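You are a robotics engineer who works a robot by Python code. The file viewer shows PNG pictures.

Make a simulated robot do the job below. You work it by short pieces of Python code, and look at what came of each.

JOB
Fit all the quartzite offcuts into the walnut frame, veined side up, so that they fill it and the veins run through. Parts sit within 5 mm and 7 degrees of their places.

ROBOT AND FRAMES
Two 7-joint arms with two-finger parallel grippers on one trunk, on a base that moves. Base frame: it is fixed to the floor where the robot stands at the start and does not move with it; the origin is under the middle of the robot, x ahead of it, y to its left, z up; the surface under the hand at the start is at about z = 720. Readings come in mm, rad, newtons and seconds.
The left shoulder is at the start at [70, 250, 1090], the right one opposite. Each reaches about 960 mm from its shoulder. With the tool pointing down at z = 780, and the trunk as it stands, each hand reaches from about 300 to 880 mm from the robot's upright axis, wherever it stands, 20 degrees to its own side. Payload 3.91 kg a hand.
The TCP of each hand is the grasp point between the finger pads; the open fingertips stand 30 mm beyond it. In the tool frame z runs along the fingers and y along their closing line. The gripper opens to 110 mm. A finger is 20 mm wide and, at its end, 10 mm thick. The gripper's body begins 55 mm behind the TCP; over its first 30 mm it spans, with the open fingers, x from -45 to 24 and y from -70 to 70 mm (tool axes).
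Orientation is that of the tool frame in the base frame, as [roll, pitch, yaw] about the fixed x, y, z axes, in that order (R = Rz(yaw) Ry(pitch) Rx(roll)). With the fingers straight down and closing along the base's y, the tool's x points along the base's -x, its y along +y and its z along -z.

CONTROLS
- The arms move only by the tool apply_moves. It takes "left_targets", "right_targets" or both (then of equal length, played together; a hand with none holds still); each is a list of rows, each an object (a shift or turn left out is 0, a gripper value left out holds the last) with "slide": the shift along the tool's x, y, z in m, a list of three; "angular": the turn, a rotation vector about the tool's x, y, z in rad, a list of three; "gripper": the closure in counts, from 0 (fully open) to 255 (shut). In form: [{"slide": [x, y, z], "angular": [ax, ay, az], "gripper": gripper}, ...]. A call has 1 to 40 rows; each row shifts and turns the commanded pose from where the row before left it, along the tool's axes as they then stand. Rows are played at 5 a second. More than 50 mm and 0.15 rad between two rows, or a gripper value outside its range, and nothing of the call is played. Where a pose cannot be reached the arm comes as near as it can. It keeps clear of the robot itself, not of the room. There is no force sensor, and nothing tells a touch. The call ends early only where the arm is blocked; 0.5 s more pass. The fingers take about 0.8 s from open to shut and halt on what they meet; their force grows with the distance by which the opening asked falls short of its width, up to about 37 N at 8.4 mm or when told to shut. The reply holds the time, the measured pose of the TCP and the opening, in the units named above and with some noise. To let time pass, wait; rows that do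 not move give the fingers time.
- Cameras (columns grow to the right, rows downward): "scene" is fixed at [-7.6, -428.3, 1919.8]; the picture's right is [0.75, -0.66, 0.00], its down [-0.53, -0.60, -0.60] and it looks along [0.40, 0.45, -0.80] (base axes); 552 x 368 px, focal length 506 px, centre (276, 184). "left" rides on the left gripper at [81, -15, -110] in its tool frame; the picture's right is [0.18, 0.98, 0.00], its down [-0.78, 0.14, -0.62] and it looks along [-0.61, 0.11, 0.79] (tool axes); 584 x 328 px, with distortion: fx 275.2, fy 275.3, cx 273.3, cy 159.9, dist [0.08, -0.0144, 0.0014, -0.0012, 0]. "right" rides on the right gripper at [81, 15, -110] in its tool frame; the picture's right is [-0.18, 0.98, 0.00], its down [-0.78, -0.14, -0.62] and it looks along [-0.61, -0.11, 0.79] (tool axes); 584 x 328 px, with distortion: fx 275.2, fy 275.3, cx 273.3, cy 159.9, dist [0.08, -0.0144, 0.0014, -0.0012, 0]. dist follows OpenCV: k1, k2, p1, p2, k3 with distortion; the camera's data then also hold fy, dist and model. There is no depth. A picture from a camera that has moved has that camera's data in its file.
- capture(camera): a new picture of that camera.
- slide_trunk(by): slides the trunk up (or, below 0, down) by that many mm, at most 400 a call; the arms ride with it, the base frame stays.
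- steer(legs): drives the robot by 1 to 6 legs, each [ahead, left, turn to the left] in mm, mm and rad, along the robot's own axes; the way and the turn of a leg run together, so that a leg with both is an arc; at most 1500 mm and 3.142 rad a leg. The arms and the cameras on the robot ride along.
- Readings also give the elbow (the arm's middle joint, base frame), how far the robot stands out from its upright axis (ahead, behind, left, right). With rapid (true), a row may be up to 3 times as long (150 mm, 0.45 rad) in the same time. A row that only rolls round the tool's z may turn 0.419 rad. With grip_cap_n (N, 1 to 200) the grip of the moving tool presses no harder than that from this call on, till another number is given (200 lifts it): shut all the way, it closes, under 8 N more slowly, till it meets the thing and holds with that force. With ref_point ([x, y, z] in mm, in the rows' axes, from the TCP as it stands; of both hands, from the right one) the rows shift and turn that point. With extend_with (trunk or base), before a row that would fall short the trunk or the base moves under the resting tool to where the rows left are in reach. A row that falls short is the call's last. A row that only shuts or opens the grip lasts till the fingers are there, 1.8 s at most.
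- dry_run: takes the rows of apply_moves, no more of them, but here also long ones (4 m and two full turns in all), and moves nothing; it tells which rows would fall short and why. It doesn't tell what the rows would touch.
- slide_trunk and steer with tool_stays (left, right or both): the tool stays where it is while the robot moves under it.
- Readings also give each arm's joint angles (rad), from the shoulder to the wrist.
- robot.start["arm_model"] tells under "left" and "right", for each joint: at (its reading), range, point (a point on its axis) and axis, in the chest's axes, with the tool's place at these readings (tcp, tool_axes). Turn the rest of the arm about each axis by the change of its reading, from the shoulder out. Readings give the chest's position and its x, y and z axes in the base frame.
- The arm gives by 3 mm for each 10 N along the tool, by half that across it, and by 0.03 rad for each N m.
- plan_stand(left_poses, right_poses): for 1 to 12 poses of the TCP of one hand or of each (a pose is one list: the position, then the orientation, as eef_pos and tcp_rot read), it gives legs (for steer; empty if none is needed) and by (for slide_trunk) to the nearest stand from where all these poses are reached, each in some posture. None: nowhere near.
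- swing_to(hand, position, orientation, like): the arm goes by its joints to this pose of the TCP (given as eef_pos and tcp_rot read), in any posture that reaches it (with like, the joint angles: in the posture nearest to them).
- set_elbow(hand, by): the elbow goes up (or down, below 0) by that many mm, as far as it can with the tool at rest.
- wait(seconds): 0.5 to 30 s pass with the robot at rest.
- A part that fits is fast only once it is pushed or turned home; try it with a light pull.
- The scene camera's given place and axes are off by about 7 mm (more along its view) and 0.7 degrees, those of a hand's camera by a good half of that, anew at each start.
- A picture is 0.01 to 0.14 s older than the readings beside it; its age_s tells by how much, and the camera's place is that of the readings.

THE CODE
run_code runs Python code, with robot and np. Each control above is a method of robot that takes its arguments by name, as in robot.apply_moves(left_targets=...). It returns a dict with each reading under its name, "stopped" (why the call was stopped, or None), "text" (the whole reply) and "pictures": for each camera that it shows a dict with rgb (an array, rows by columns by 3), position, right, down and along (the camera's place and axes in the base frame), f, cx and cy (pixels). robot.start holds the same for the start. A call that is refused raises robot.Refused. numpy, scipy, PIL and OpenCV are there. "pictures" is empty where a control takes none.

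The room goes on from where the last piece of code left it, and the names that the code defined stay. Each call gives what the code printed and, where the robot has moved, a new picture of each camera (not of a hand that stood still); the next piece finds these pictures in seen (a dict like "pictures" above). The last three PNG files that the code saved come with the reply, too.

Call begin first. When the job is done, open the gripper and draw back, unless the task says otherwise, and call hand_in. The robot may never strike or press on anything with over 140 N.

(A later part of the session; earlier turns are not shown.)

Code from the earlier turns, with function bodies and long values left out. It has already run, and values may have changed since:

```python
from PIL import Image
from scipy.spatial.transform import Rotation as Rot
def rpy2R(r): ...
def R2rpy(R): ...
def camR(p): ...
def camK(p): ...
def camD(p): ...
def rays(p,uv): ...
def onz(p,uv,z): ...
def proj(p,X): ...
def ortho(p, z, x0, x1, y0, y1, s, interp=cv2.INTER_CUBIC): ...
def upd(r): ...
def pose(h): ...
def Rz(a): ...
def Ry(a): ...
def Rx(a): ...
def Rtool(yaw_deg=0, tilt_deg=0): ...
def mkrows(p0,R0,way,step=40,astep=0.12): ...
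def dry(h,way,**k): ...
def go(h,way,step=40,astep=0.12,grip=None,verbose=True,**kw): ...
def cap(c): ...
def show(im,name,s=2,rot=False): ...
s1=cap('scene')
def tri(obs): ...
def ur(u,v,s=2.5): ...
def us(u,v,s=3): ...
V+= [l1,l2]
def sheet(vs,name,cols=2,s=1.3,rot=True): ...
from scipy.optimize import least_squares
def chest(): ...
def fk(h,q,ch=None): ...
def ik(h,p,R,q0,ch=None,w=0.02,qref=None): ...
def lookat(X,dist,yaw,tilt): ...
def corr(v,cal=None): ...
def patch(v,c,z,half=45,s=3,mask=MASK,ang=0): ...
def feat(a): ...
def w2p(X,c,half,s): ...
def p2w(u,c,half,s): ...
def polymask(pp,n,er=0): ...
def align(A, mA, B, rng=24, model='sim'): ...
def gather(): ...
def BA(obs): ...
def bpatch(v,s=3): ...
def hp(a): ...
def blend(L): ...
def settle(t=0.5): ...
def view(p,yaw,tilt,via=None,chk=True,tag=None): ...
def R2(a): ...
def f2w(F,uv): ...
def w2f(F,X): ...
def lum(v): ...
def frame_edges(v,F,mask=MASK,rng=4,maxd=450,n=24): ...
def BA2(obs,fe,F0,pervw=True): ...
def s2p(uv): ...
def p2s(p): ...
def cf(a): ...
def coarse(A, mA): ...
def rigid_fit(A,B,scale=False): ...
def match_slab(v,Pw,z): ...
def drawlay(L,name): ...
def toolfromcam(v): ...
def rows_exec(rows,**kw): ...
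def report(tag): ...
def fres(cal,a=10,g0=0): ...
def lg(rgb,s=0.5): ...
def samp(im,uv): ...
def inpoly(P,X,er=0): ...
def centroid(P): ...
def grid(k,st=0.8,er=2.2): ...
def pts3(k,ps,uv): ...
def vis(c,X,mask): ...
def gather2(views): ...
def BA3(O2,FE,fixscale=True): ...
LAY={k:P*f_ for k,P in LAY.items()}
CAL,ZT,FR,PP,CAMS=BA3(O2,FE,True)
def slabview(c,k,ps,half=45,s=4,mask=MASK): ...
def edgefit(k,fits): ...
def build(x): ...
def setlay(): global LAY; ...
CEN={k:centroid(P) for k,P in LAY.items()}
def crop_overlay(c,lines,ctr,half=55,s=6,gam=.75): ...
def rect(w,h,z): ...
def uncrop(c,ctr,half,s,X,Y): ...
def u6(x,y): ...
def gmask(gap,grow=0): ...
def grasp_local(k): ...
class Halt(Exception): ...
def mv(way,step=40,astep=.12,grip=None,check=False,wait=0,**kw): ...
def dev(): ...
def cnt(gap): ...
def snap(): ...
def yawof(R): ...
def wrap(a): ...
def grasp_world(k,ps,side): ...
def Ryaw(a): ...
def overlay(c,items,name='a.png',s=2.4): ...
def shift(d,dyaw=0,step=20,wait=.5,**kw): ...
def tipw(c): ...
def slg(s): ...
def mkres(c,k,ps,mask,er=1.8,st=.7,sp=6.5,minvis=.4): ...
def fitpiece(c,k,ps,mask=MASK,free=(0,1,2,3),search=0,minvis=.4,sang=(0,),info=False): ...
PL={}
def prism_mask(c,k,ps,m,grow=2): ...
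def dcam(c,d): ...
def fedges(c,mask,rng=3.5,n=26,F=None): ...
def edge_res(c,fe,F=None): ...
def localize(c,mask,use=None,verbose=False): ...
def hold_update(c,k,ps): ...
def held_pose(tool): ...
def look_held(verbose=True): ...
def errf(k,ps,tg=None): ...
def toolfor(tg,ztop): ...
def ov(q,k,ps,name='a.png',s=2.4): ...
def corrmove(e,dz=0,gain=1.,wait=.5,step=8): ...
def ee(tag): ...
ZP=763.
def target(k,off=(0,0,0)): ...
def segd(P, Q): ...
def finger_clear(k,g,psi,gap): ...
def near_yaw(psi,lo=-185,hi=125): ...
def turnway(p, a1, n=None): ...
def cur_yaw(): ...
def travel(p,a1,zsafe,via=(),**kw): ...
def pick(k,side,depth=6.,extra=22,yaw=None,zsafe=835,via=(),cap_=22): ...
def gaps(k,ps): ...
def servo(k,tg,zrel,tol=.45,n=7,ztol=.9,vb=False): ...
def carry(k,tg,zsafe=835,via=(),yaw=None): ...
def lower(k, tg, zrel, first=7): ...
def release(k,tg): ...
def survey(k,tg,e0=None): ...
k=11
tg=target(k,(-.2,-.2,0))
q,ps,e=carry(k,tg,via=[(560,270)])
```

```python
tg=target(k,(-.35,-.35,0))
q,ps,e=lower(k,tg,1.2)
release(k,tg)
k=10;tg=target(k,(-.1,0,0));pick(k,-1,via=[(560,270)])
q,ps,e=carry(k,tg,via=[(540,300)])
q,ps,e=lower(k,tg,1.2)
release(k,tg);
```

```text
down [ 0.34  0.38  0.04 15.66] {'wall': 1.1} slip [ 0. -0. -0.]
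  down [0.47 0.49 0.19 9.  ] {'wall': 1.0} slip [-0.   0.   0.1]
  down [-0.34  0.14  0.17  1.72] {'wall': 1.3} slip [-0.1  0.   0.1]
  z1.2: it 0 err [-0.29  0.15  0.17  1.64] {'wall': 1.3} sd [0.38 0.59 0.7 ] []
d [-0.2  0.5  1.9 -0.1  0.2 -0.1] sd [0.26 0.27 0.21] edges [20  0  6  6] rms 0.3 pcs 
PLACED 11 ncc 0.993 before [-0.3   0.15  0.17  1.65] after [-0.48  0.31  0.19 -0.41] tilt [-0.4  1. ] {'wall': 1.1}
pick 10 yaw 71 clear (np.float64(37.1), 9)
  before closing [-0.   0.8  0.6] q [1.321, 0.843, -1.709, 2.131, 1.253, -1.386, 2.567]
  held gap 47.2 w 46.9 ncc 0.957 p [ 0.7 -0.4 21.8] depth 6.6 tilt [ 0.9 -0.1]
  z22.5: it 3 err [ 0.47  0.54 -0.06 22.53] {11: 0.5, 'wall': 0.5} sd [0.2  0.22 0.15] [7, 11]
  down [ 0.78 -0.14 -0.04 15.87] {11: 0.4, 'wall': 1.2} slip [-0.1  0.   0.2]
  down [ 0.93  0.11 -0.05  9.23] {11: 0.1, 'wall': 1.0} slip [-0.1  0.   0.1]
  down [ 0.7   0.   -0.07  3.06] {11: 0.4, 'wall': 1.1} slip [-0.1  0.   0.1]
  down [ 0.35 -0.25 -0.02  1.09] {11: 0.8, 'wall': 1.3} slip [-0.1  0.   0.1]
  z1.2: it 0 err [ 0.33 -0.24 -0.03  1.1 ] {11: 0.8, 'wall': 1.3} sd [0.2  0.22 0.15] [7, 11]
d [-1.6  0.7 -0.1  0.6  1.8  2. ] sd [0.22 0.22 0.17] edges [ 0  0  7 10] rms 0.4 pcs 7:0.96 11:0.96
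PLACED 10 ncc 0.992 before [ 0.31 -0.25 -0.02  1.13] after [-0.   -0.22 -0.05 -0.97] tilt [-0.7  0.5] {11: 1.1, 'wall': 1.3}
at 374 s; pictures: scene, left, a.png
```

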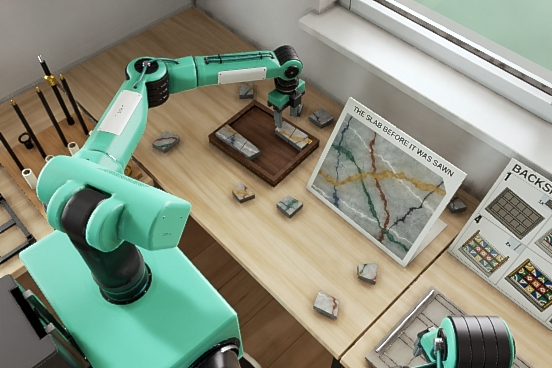

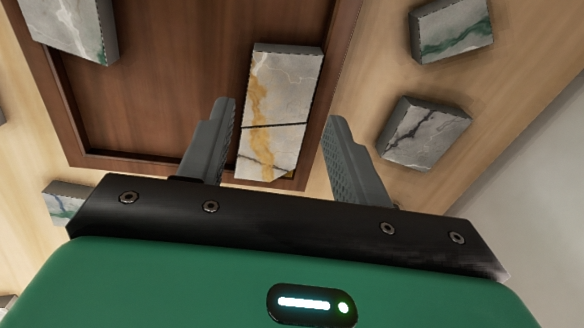

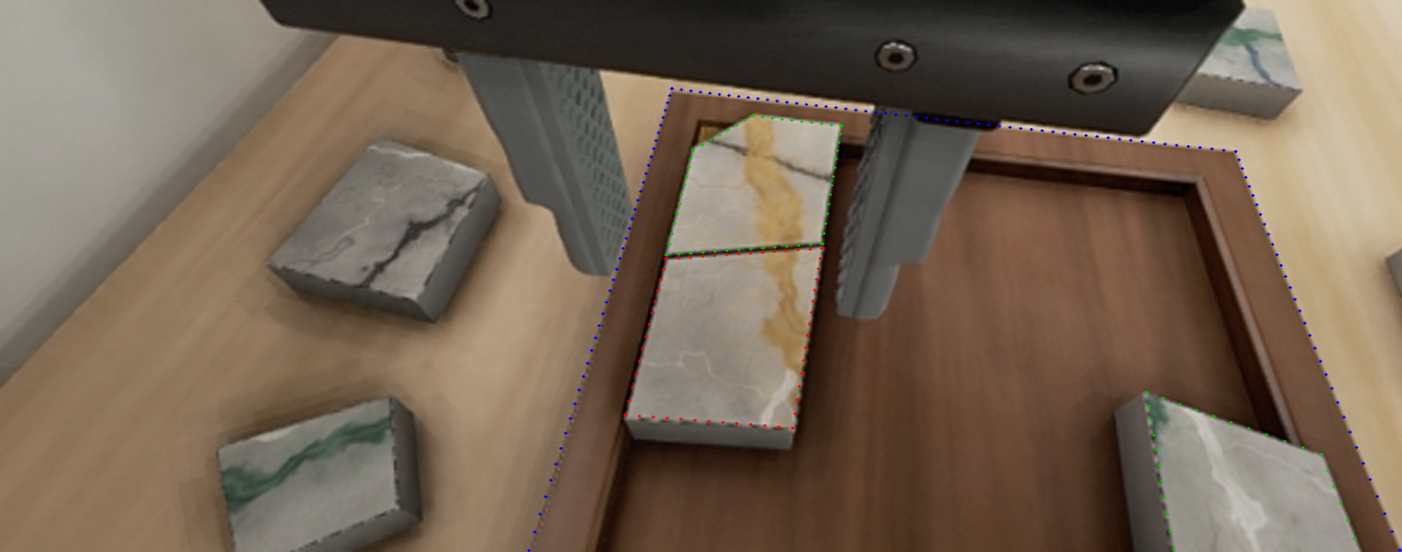

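```python
def measure_all(c,upd_=False):
    q=localize(c,c['mask'],use=[]);out={}
    for k in PL:
        f=fitpiece(q,k,np.r_[PL[k][:3],ZP],c['mask'],free=(0,1,2),minvis=.8)
        if f and f[1]<.93: f=fitpiece(q,k,np.r_[PL[k][:3],ZP],c['mask'],free=(0,1,2),minvis=.8,search=3)
        if f and f[1]>.88: out[k]=f[0]
    return q,out
def overview(yaws=(6.7,),h=960,tilt=-14,back=25,shown=True):
    rows_exec([{'gripper':0}]);res=[];ims=[]
    for a in yaws:
        p=lookat(np.r_[FR[:2],ZP],h-ZP+125,a,tilt)-Rz(np.radians(a))@[back,0,0]
        travel(p,a,835);mv([(p,Rtool(a,tilt))],wait=.5,check=True)
        c=snap();q,o=measure_all(c);res.append(o);print(q['info'],sorted(o))
        ims.append(overlay(q,[(rect(FR[3],FR[4],FR[5])[:4],(0,0,255))]+[(pts3(j,o[j],LAY[j]),(0,200,0)) for j in o],None))
        mv([(p,Rtool(a,0))])
    for k in PL:
        m=[o[k] for o in res if k in o]
        if not m: print(k,'not seen');continue
        old=PL[k];PL[k]=np.r_[np.mean(m,0)[:3],old[3]]
        print(k,'err',errf(k,PL[k])[:3].round(2),'change',errf(k,PL[k],old)[:3].round(2),'spread',np.ptp(m,axis=0)[:2].round(2))
    for k in PL: print(k,gaps(k,PL[k]),end='; ')
    if shown: Image.fromarray(np.vstack(ims)).save('ov.png')
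    return q
q=overview((-83,6.7,96))
```

```text
d [-0.4 -0.1  0.4 -0.   0.1  0. ] sd [0.38 0.99 0.39] edges [ 0  0 15 11] rms 0.2 pcs  [4, 7, 10, 11]
d [ 0.8  0.4 -0.2  0.1 -0.1 -0.3] sd [0.37 0.38 0.27] edges [ 9 16 14 11] rms 0.2 pcs  [4, 5, 7, 10, 11]
d [-0.6 -0.1  0.1 -0.1  0.2  0. ] sd [0.38 0.99 0.39] edges [ 0  0 12 21] rms 0.2 pcs  [4, 7, 10]
5 err [ 0.12 -0.   -0.15] change [ 0.   -0.25  0.01] spread [0. 0.]
4 err [-0.5  -0.21 -0.11] change [-0.37 -0.15  0.  ] spread [0.22 1.72]
7 err [-0.33 -0.15  0.07] change [-0.01 -0.09  0.06] spread [0.2  1.53]
11 err [ 0.68  0.09 -0.12] change [ 1.5   0.13 -0.3 ] spread [0.21 0.49]
10 err [ 0.26 -0.34 -0.13] change [ 0.36 -0.12 -0.08] spread [0.26 1.52]
5 {4: 1.3, 'wall': 1.1}; 4 {5: 1.3, 7: 2.0, 'wall': 0.8}; 7 {4: 2.0, 'wall': 0.9}; 11 {10: 2.5, 'wall': 0.5}; 10 {11: 2.5, 'wall': 1.4};
at 391 s; pictures: scene, left, ov.png
```

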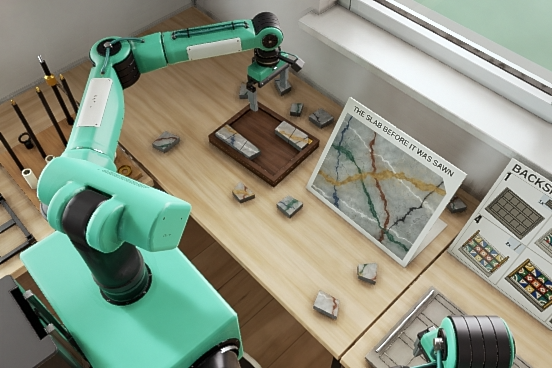

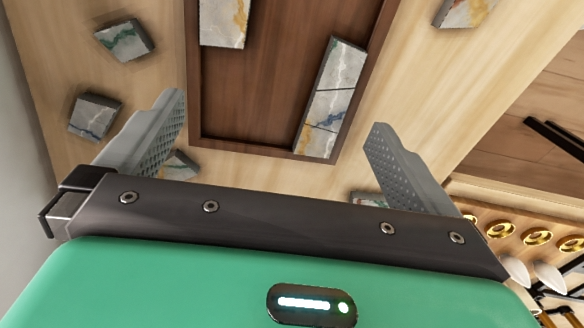

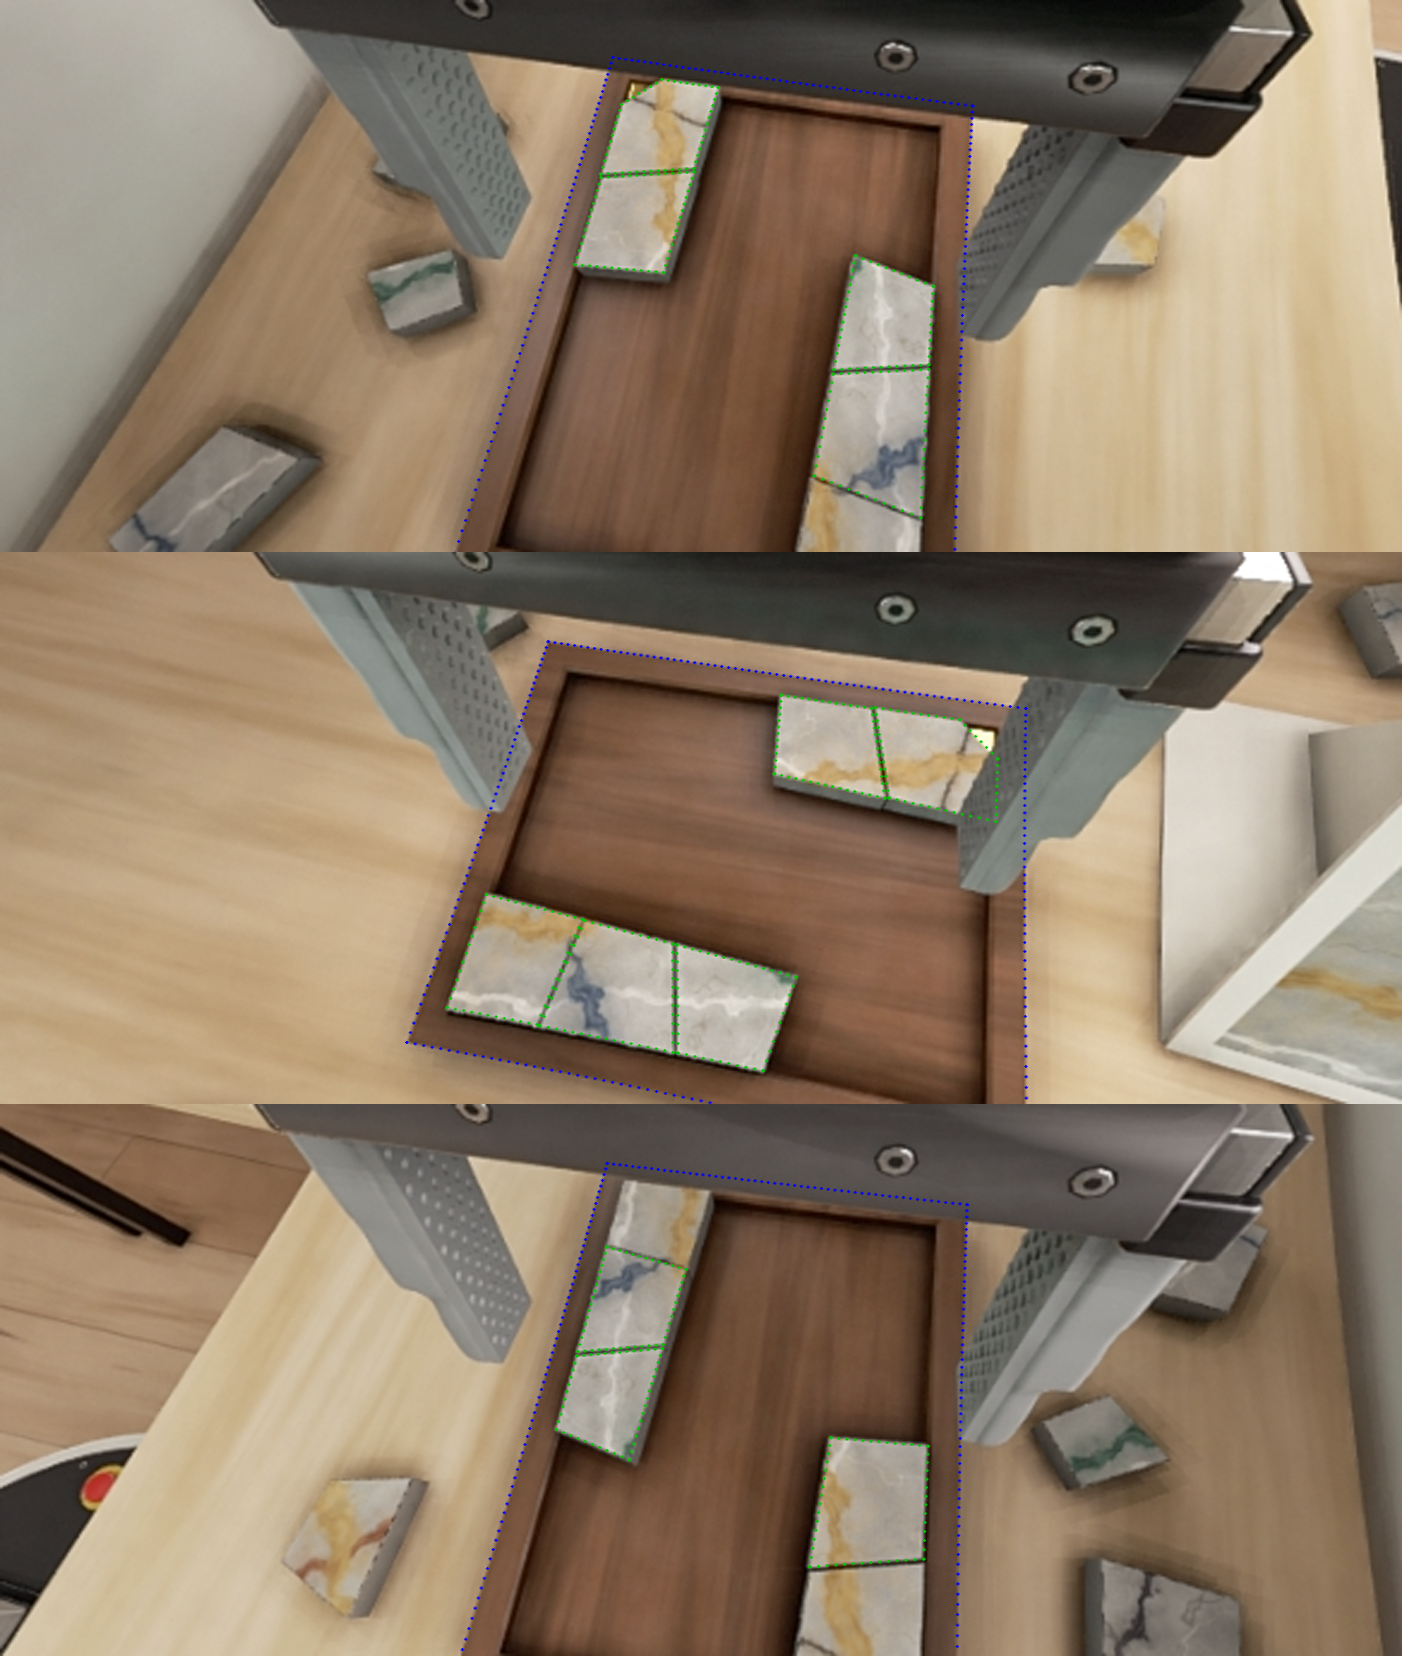

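```python
def overview(offs=(-30,55),h=950,tilt=-16,back=12,shown=True,a=6.7):
    rows_exec([{'gripper':0}]);res=[];ims=[]
    for i,o_ in enumerate(offs):
        p=lookat(np.r_[f2w(FR,(o_,0))[0],ZP],h-ZP+125,a,tilt)-Rz(np.radians(a))@[back,0,0]
        if i==0: travel(p,a,835)
        mv([(p,Rtool(a,tilt))],wait=.5,check=True)
        c=snap();q,o=measure_all(c);print(q['info'],sorted(o))
        if q['sd'][:2].max()<.55: res.append(o)
        ims.append(overlay(q,[(rect(FR[3],FR[4],FR[5])[:4],(0,0,255))]+[(pts3(j,o[j],LAY[j]),(0,200,0)) for j in o],None))
    mv([(p,Rtool(a,0))])
    for k in PL:
        m=[o[k] for o in res if k in o]
        if not m: print(k,'not seen');continue
        old=PL[k];PL[k]=np.r_[np.mean(m,0)[:3],old[3]]
        print(k,'err',errf(k,PL[k])[:3].round(2),'change',errf(k,PL[k],old)[:3].round(2),'spread',np.ptp(m,axis=0)[:2].round(2))
    for k in PL: print(k,gaps(k,PL[k]),end='; ')
    if shown: Image.fromarray(np.vstack(ims)).save('ov.png')
    return q
q=overview()
k=13;tg=target(k);pick(k,1,via=[(520,250)])
q,ps,e=carry(k,tg,via=[(520,250)]);ov(q,k,ps);
```

```text
d [-0.5 -1.4 -0.4 -0.5  0.2 -0.2] sd [0.4  0.38 0.3 ] edges [12 26 20  0] rms 0.2 pcs  [4, 5, 7, 10]
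d [ 0.6 -0.5 -0.3 -0.3 -0.3  0.5] sd [0.38 0.36 0.28] edges [22 17 22  7] rms 0.2 pcs  [4, 5, 7, 10, 11]
5 err [ 0.08  0.13 -0.12] change [-0.04  0.14  0.03] spread [0.21 0.07]
4 err [-0.39 -0.19 -0.09] change [0.11 0.02 0.02] spread [0.15 0.1 ]
7 err [-0.24 -0.11  0.07] change [ 0.1   0.04 -0.  ] spread [0.1  0.15]
11 err [ 0.34  0.1  -0.16] change [-0.34  0.02 -0.04] spread [0. 0.]
10 err [ 0.44 -0.39 -0.08] change [ 0.18 -0.05  0.05] spread [0.02 0.06]
5 {4: 1.5, 'wall': 1.2}; 4 {5: 1.5, 7: 2.0, 'wall': 0.9}; 7 {4: 2.0, 'wall': 1.0}; 11 {10: 1.9, 'wall': 0.8}; 10 {11: 1.9, 'wall': 1.5}; pick 13 yaw -72 clear (np.float64(63.5), 12)
  before closing [-0.7  0.5  0. ] q [1.4, 0.04, -1.784, 1.733, 1.363, -1.379, 0.483]
  held gap 43.5 w 43.4 ncc 0.977 p [ 1.8 -0.7 22.6] depth 5.8 tilt [-0.9  0. ]
  z22.5: it 4 err [-0.42 -0.57  0.08 22.5 ] {10: 2.7, 'wall': 1.6} sd [0.17 0.19 0.16] [5, 4, 7, 10]
at 425 s; pictures: scene, left, ov.png, a.png
```

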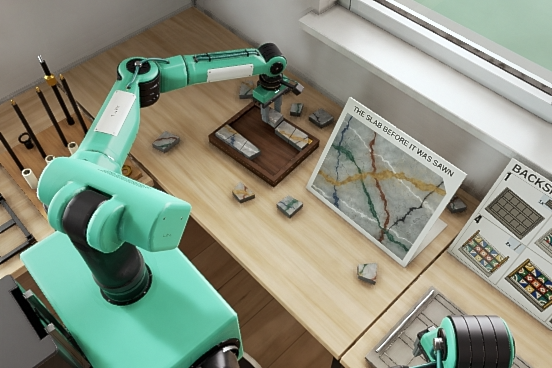

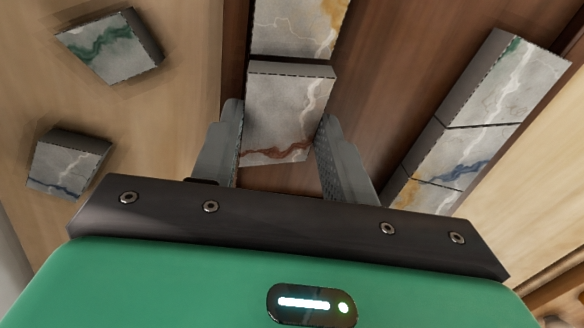

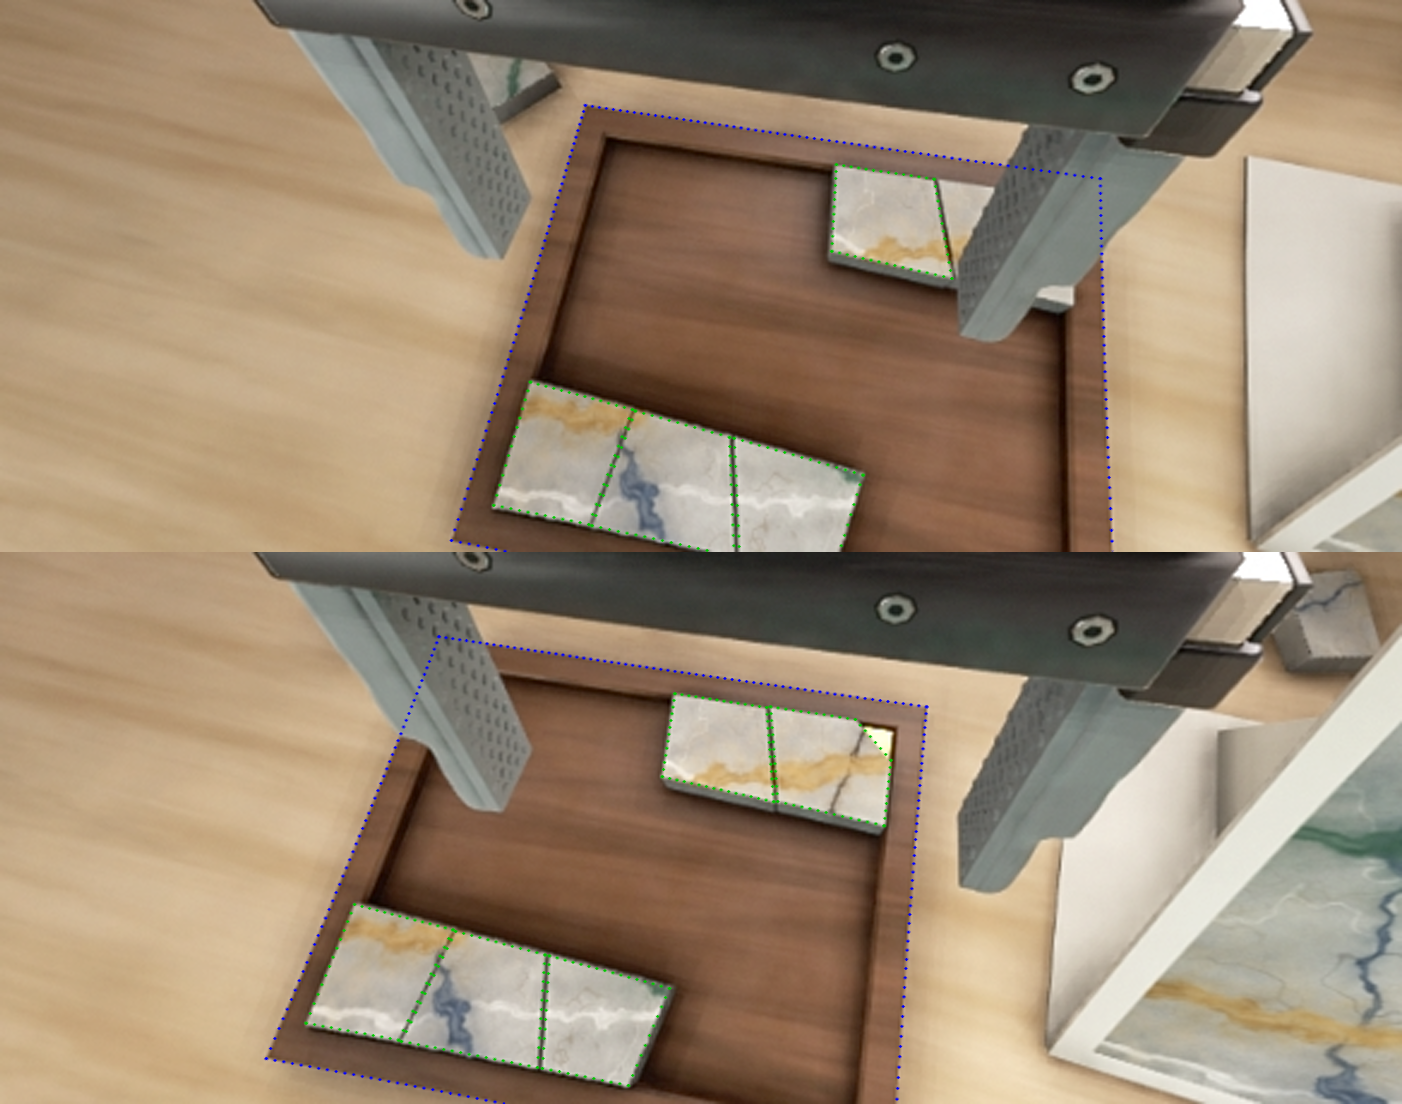

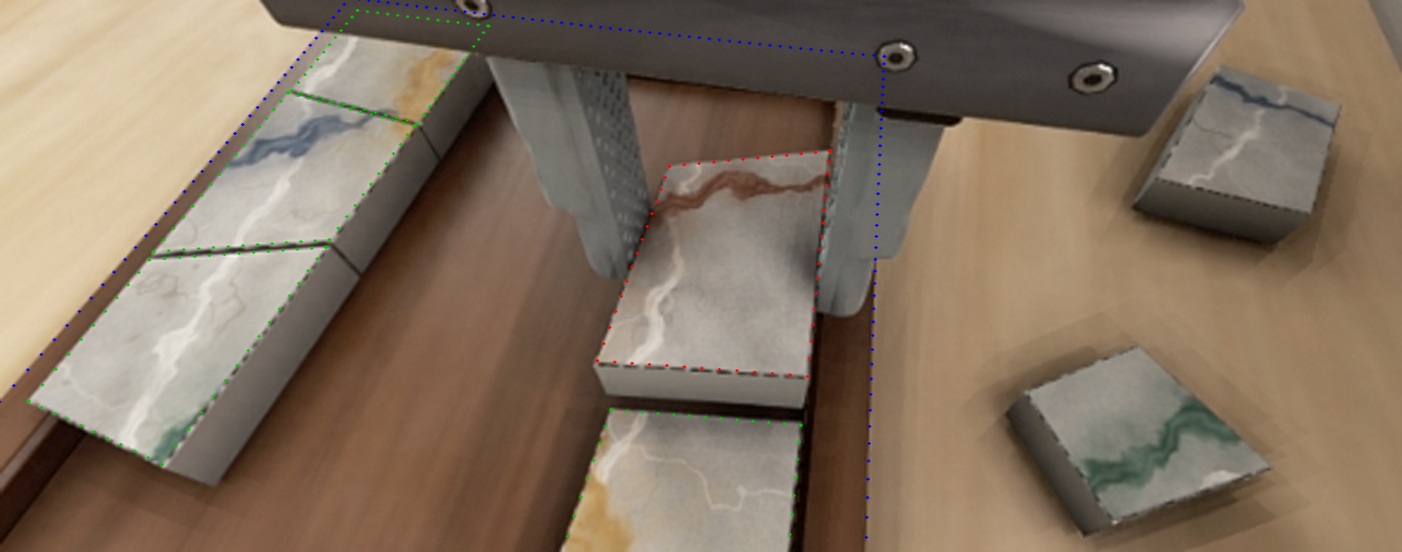

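```python
tg=target(k,(.25,0,0))
q,ps,e=lower(k,tg,1.2)
release(k,tg)
k=12;tg=target(k);pick(k,1,depth=5,via=[(520,250),(520,-100)])
q,ps,e=carry(k,tg,via=[(520,-100),(520,250)]);ov(q,k,ps);
```

```text
down [ 0.37 -0.76  0.11 15.54] {10: 1.7, 'wall': 1.8} slip [-0.   0.   0.1]
  down [-0.66 -0.65  0.15  8.81] {10: 2.7, 'wall': 1.7} slip [-0.1  0.   0.1]
  down [ 0.38 -0.12  0.13  1.99] {10: 1.6, 'wall': 1.2} slip [-0.1  0.   0.1]
  z1.2: it 0 err [ 0.38 -0.12  0.13  2.  ] {10: 1.6, 'wall': 1.2} sd [0.15 0.18 0.15] [4, 7, 10]
d [ 0.1 -0.2 -0.1  1.1 -0.4  1.7] sd [0.19 0.21 0.18] edges [ 0  0  5 15] rms 0.5 pcs 5:0.98 4:0.96 7:0.97 10:0.99
PLACED 13 ncc 0.988 before [ 0.39 -0.12  0.13  2.01] after [ 0.86 -0.4   0.21 -0.67] tilt [1.3 0.1] {10: 1.1, 'wall': 1.4}
pick 12 yaw 41 clear (np.float64(217.1), 9)
  before closing [0.6 0.5 0.3] q [1.152, -0.009, -1.372, 1.326, 1.114, -1.646, 1.988]
  held gap 46.5 w 45.6 ncc 0.986 p [ 0.3 -2.  22.6] depth 5.7 tilt [0.3 0.1]
  z22.5: it 3 err [-0.31 -0.01 -0.04 22.39] {13: 1.6} sd [0.17 0.16 0.12] [5, 4, 7, 13]
at 459 s; pictures: scene, left, a.png
```

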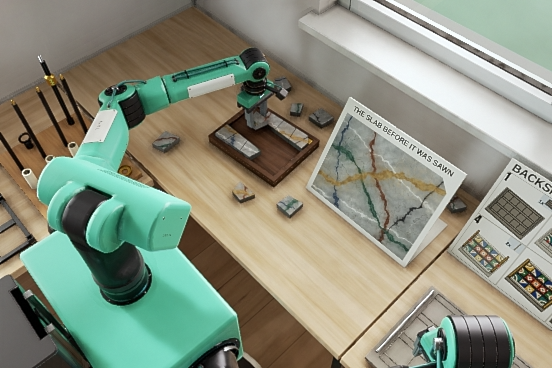

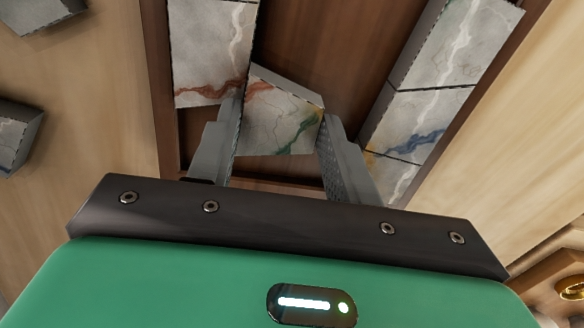

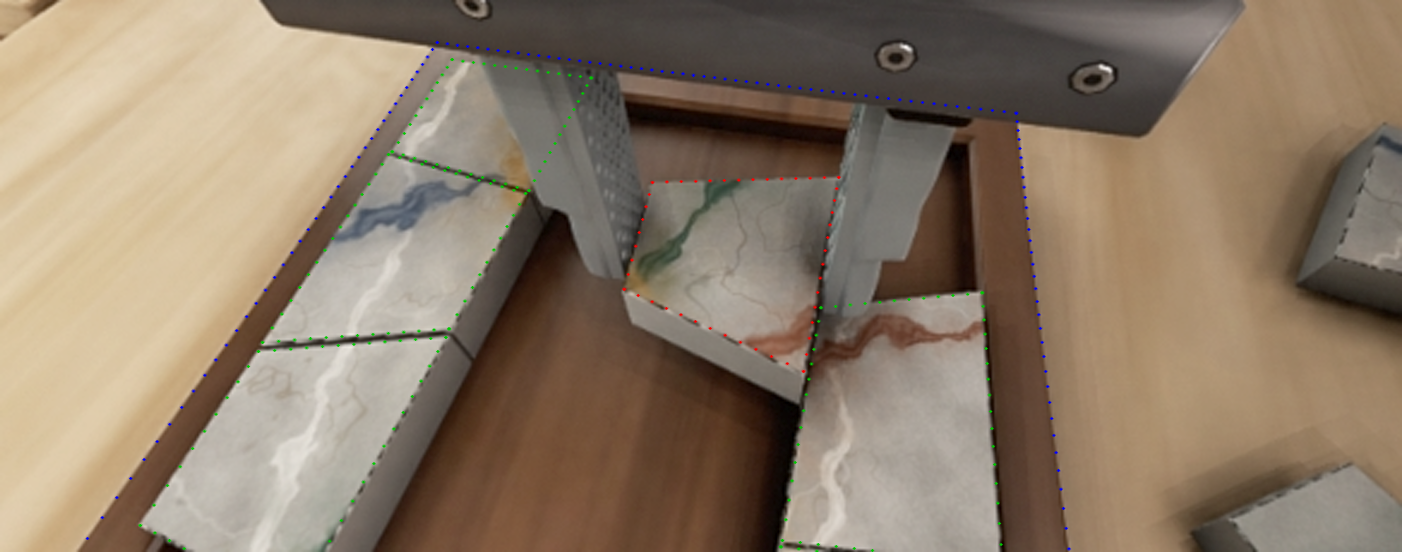

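```python
SK={k:1-3.16e-5*CEN[k][1] for k in LAY}
def pts3(k,ps,uv):
    d=f2w(np.array([0,0,ps[2]]),(np.array(uv)-CEN[k])*SK[k]);X=np.c_[d,np.zeros(len(d))]
    if len(ps)>4: X=X@Rot.from_rotvec([ps[4],ps[5],0]).as_matrix().T
    return X+[ps[0],ps[1],ps[3]]
ZP=762.75
for j in PL: PL[j][3]=ZP
def survey(k,tg,e0=None,refit=True):
    c=snap();ps=PL.pop(k,tg);m=prism_mask(c,k,ps,c['mask']);q=localize(c,m)
    bad=[j for j,v in q['ncc'].items() if v<.955]
    if bad: q=localize(c,m,use=[j for j in PL if j not in bad])
    print(q['info'])
    f=fitpiece(q,k,ps,c['mask'],search=1.5);f6=fitpiece(q,k,np.r_[f[0],0,0],c['mask'],free=range(6))
    flat=abs(f[0][3]-ZP)<1.3
    PL[k]=fitpiece(q,k,np.r_[f[0][:3],ZP],c['mask'],free=(0,1,2))[0] if flat else f[0]
    print('PLACED',k,'ncc',f[1],'before',None if e0 is None else e0.round(2),'after',errf(k,PL[k],tg)[:3].round(2),'z',round(f[0][3]-ZP,2),'tilt',np.degrees(f6[0][4:]).round(1),gaps(k,PL[k]))
    for j in PL:
        if j==k: continue
        fj=fitpiece(q,j,PL[j],c['mask'],free=(0,1,2),minvis=.6)
        if fj and fj[1]>.93:
            d=errf(j,fj[0],PL[j])
            if np.abs(d[:2]).max()>.45 or abs(d[2])>.6: print('   moved',j,d[:3].round(2),fj[1:]);PL[j]=fj[0]
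    ov(q,k,PL[k])
    if not flat: raise Halt('not flat')
    return q
tg=target(k)
q,ps=look_held();dep=ps[3]-tipw(q)[2];print('depth',dep)
q,ps,e=lower(k,tg,dep+1.8);print('tip clearance',tipw(q)[2]-ZP);ov(q,k,ps,'b.png')
release(k,tg);
```

```text
d [ 0.   0.8  0.6  0.2 -0.6  1.2] sd [0.17 0.16 0.12] edges [ 0  0 11 14] rms 0.2 pcs 5:0.98 4:0.99 7:0.98 13:0.98
  held ncc 0.984 slip [ 0.07 -0.01 -0.11] -0.02
depth 5.908101631934642
  down [-0.49  0.65 -0.02 15.57] {13: 1.0} slip [ 0. -0. -0.]
  down [ 0.14  0.14 -0.03  9.08] {13: 1.5} slip [ 0.  -0.  -0.1]
  down [-0.44  0.25 -0.03  7.67] {13: 1.4} slip [-0.   0.   0.1]
  z7.7: it 0 err [-0.44  0.25 -0.02  7.68] {13: 1.4} sd [0.16 0.14 0.11] [5, 4, 7, 13]
tip clearance 1.8727538705516054
d [-0.7  0.4 -0.  -0.6 -0.4  0.8] sd [0.21 0.18 0.15] edges [ 0 10 11 13] rms 0.3 pcs 4:0.99 7:0.98 13:0.99
PLACED 12 ncc 0.99 before [-0.44  0.25 -0.02  7.68] after [-0.32 -0.04  0.36] z -0.53 tilt [0.2 0.5] {13: 1.6}
at 466 s; pictures: scene, left, b.png, a.png
```

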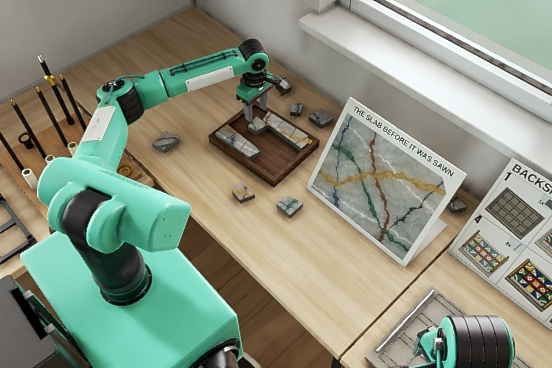

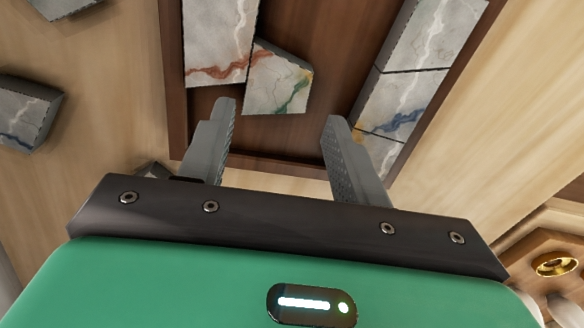

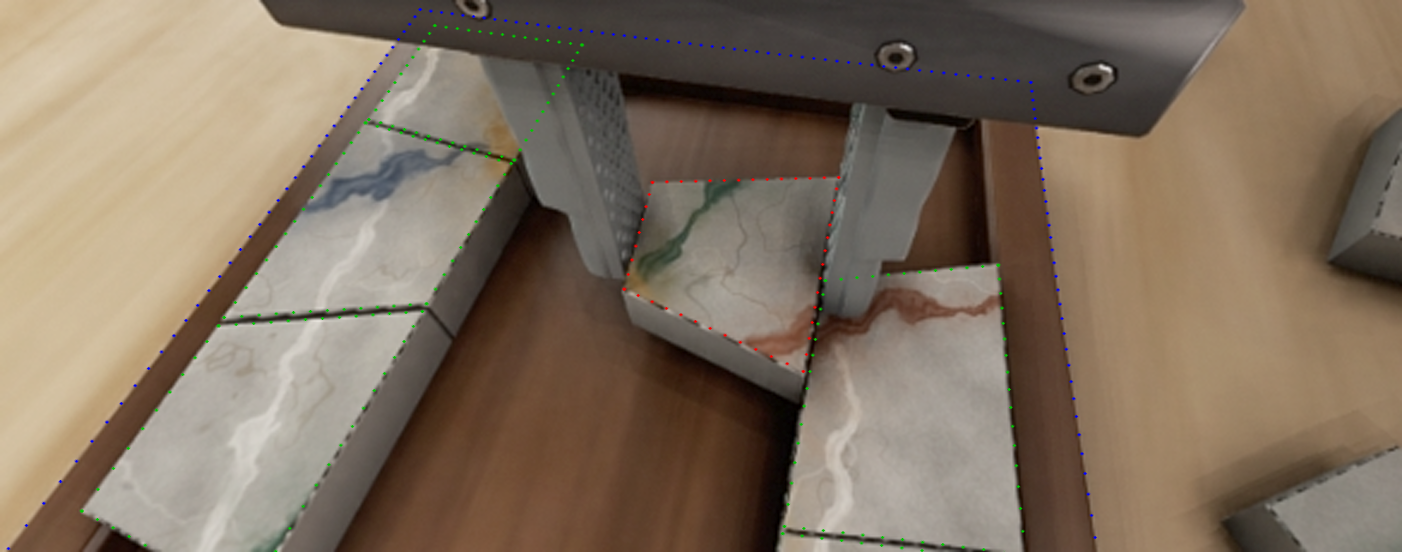

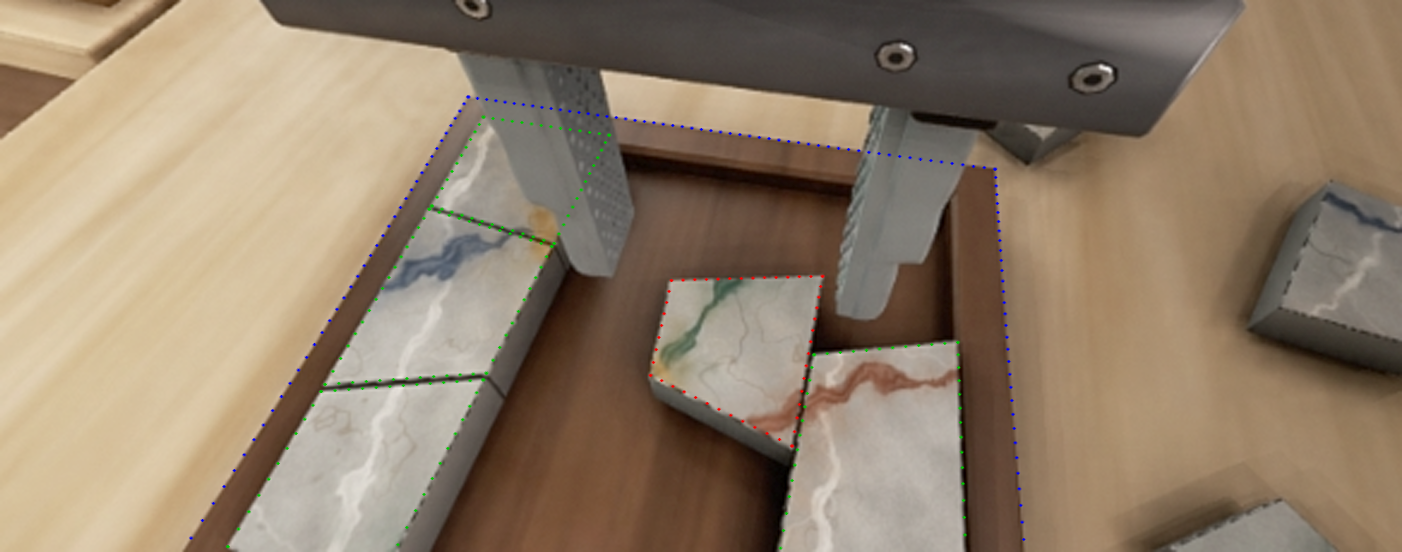

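```python
def place_drop(k,tg,clear=1.8):
    q,ps=look_held(False);dep=ps[3]-tipw(q)[2]
    q,ps,e=lower(k,tg,dep+clear);print('  tip clearance',round(tipw(q)[2]-ZP,1));ov(q,k,ps,'b.png')
    return release(k,tg)
k=8;tg=target(k,(.1,0,0));pick(k,-1,depth=5)
q,ps,e=carry(k,tg)
place_drop(k,tg);
```

```text
pick 8 yaw 89 clear (np.float64(30.1), 'frame')
  before closing [ 0.2 -0.2  0.6] q [0.949, 1.016, -1.206, 2.04, 1.213, -1.555, 2.515]
  held gap 41.9 w 40.5 ncc 0.986 p [ 0.7 -1.6 23.3] depth 5.1 tilt [-0.1  0. ]
  z22.5: it 2 err [-0.51 -0.39 -0.05 22.83] {10: 2.1, 13: 2.1, 12: 1.8} sd [0.16 0.15 0.12] [4, 7, 13, 12]
  down [ 0.03 -0.8  -0.05 14.81] {10: 2.5, 13: 2.5, 12: 2.4} slip [-0.1  0.   0.1]
  down [0.18 0.02 0.04 8.04] {10: 1.6, 13: 1.7, 12: 2.4} slip [0. 0. 0.]
  down [-0.29  0.21 -0.03  7.71] {10: 1.5, 13: 1.5, 12: 1.9} slip [-0.  0.  0.]
  z6.9: it 0 err [-0.26  0.21 -0.02  7.64] {10: 1.5, 13: 1.5, 12: 1.9} sd [0.14 0.14 0.1 ] [4, 7, 13, 12]
  tip clearance 2.7
d [-0.8 -0.3  1.  -0.4  0.4  2.3] sd [0.18 0.18 0.14] edges [ 0  0  9 12] rms 0.2 pcs 4:0.98 7:0.97 11:0.98 10:0.99 13:0.99 12:0.99
PLACED 8 ncc 0.996 before [-0.32  0.2  -0.02  7.75] after [-0.06 -0.43 -0.17] z -0.24 tilt [0.1 0. ] {10: 2.2, 13: 2.1, 12: 2.2}
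at 492 s; pictures: scene, left, b.png, a.png
```

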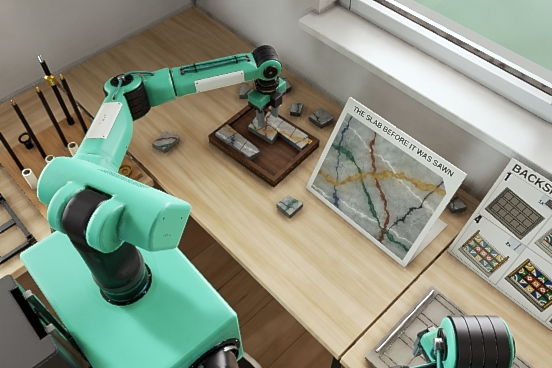

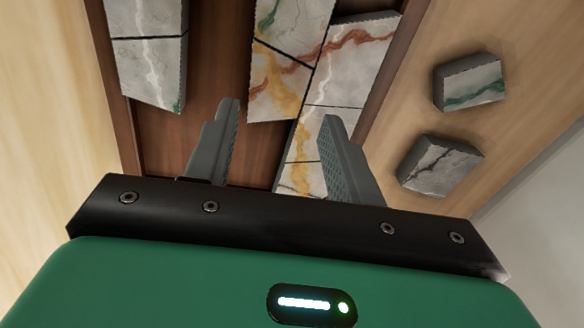

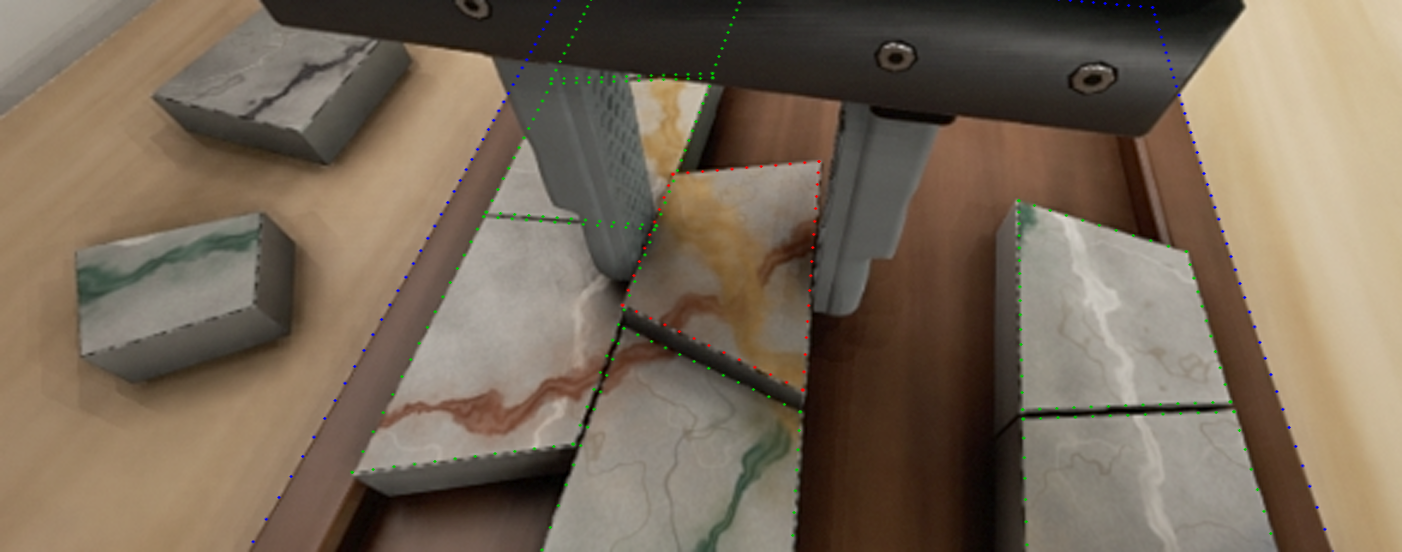

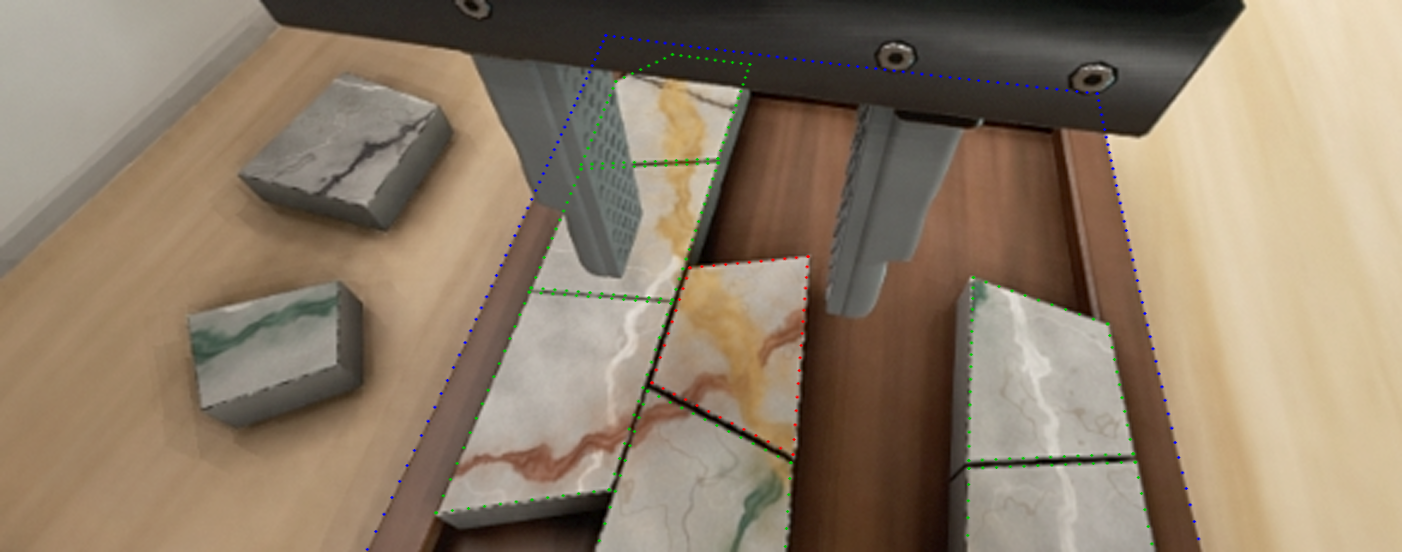

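```python
# scene camera check with known points
kp=[(np.r_[f2w(FR,(-136,-106))[0],FR[5]],us(626,408)),(np.r_[f2w(FR,(-136,106))[0],FR[5]],us(765,298)),(np.r_[f2w(FR,(136,106))[0],FR[5]],us(958,424)),(np.r_[f2w(FR,(136,-106))[0],FR[5]],us(822,540)),
    ((788.6,182,985.7),us(1051,291)),((795.7,-175.6,985.7),us(1401,522)),((639.4,181,724.6),us(920,563)),((646.8,-179.9,725.2),us(1214,798))]
s=least_squares(lambda x:np.r_[(proj(corr(s1,{'dr':x[:3]/1000,'dt':x[3:]}),[a for a,b in kp])-np.array([b for a,b in kp])).ravel()/.5,x[:3]/12,x[3:]/7],np.zeros(6));print(s.x,s.fun[:16]*.5)
SCAL={'dr':s.x[:3]/1000,'dt':s.x[3:]};sC=corr(s1,SCAL)
def u5(x,y): return np.array([280+x/5-.5,y/5-.5])
X,e=tri([(corr(V[32]),u6(97,149)),(corr(V[31]),u6(27,144)),(corr(V[35]),u6(123,125)),(sC,u5(95,103))]);print(X,e)
print('sill top edge',onz(sC,[u5(95,103),u5(520,360),u5(1160,775)],X[2]))
print('sill bottom edge',onz(sC,[u5(97,135),u5(520,400),u5(1120,790)],X[2]-26))
print('wall at sill',onz(sC,[u5(160,55),u5(192,68)],X[2]))
print('card2',tri([(corr(V[32]),u6(879,243)),(sC,us(1537,474))]))
print('table',onz(sC,[us(240,310),us(620,690),us(1010,1070),us(1160,925),us(1030,310),us(1400,575)],720.4))
```

```text
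[  7.46    1.481  13.131 -10.297   6.133   6.244] [-0.005 -0.217 -0.131  0.329  0.725 -1.56   0.681  1.22   0.085 -0.036 -0.914 -0.117 -0.471 -0.539  0.102  0.877]
[926.461 521.137 980.286] [array([0.1, 0.9]), array([-0.3,  0. ]), array([ 0.1, -0.8]), array([ 0., -0.])]
sill top edge [[ 926.361  521.113  980.286]
 [ 935.181  190.405  980.286]
 [ 930.064 -214.674  980.286]]
sill bottom edge [[ 930.747  522.811  954.286]
 [ 935.789  185.411  954.286]
 [ 933.543 -200.927  954.286]]
wall at sill [[990.465 529.446 980.286]
 [995.392 506.262 980.286]]
card2 (array([ 920.764, -219.58 ,  984.364]), [array([-1.4, -1.3]), array([-0. , -0.9])])
table [[ 326.636  952.03   720.4  ]
 [ 335.308  263.318  720.4  ]
 [ 347.111 -220.931  720.4  ]
 [ 525.901 -221.859  720.4  ]
 [ 979.069  350.375  720.4  ]
 [ 974.297 -144.765  720.4  ]]
at 492 s; pictures: none, as the robot has not moved
```

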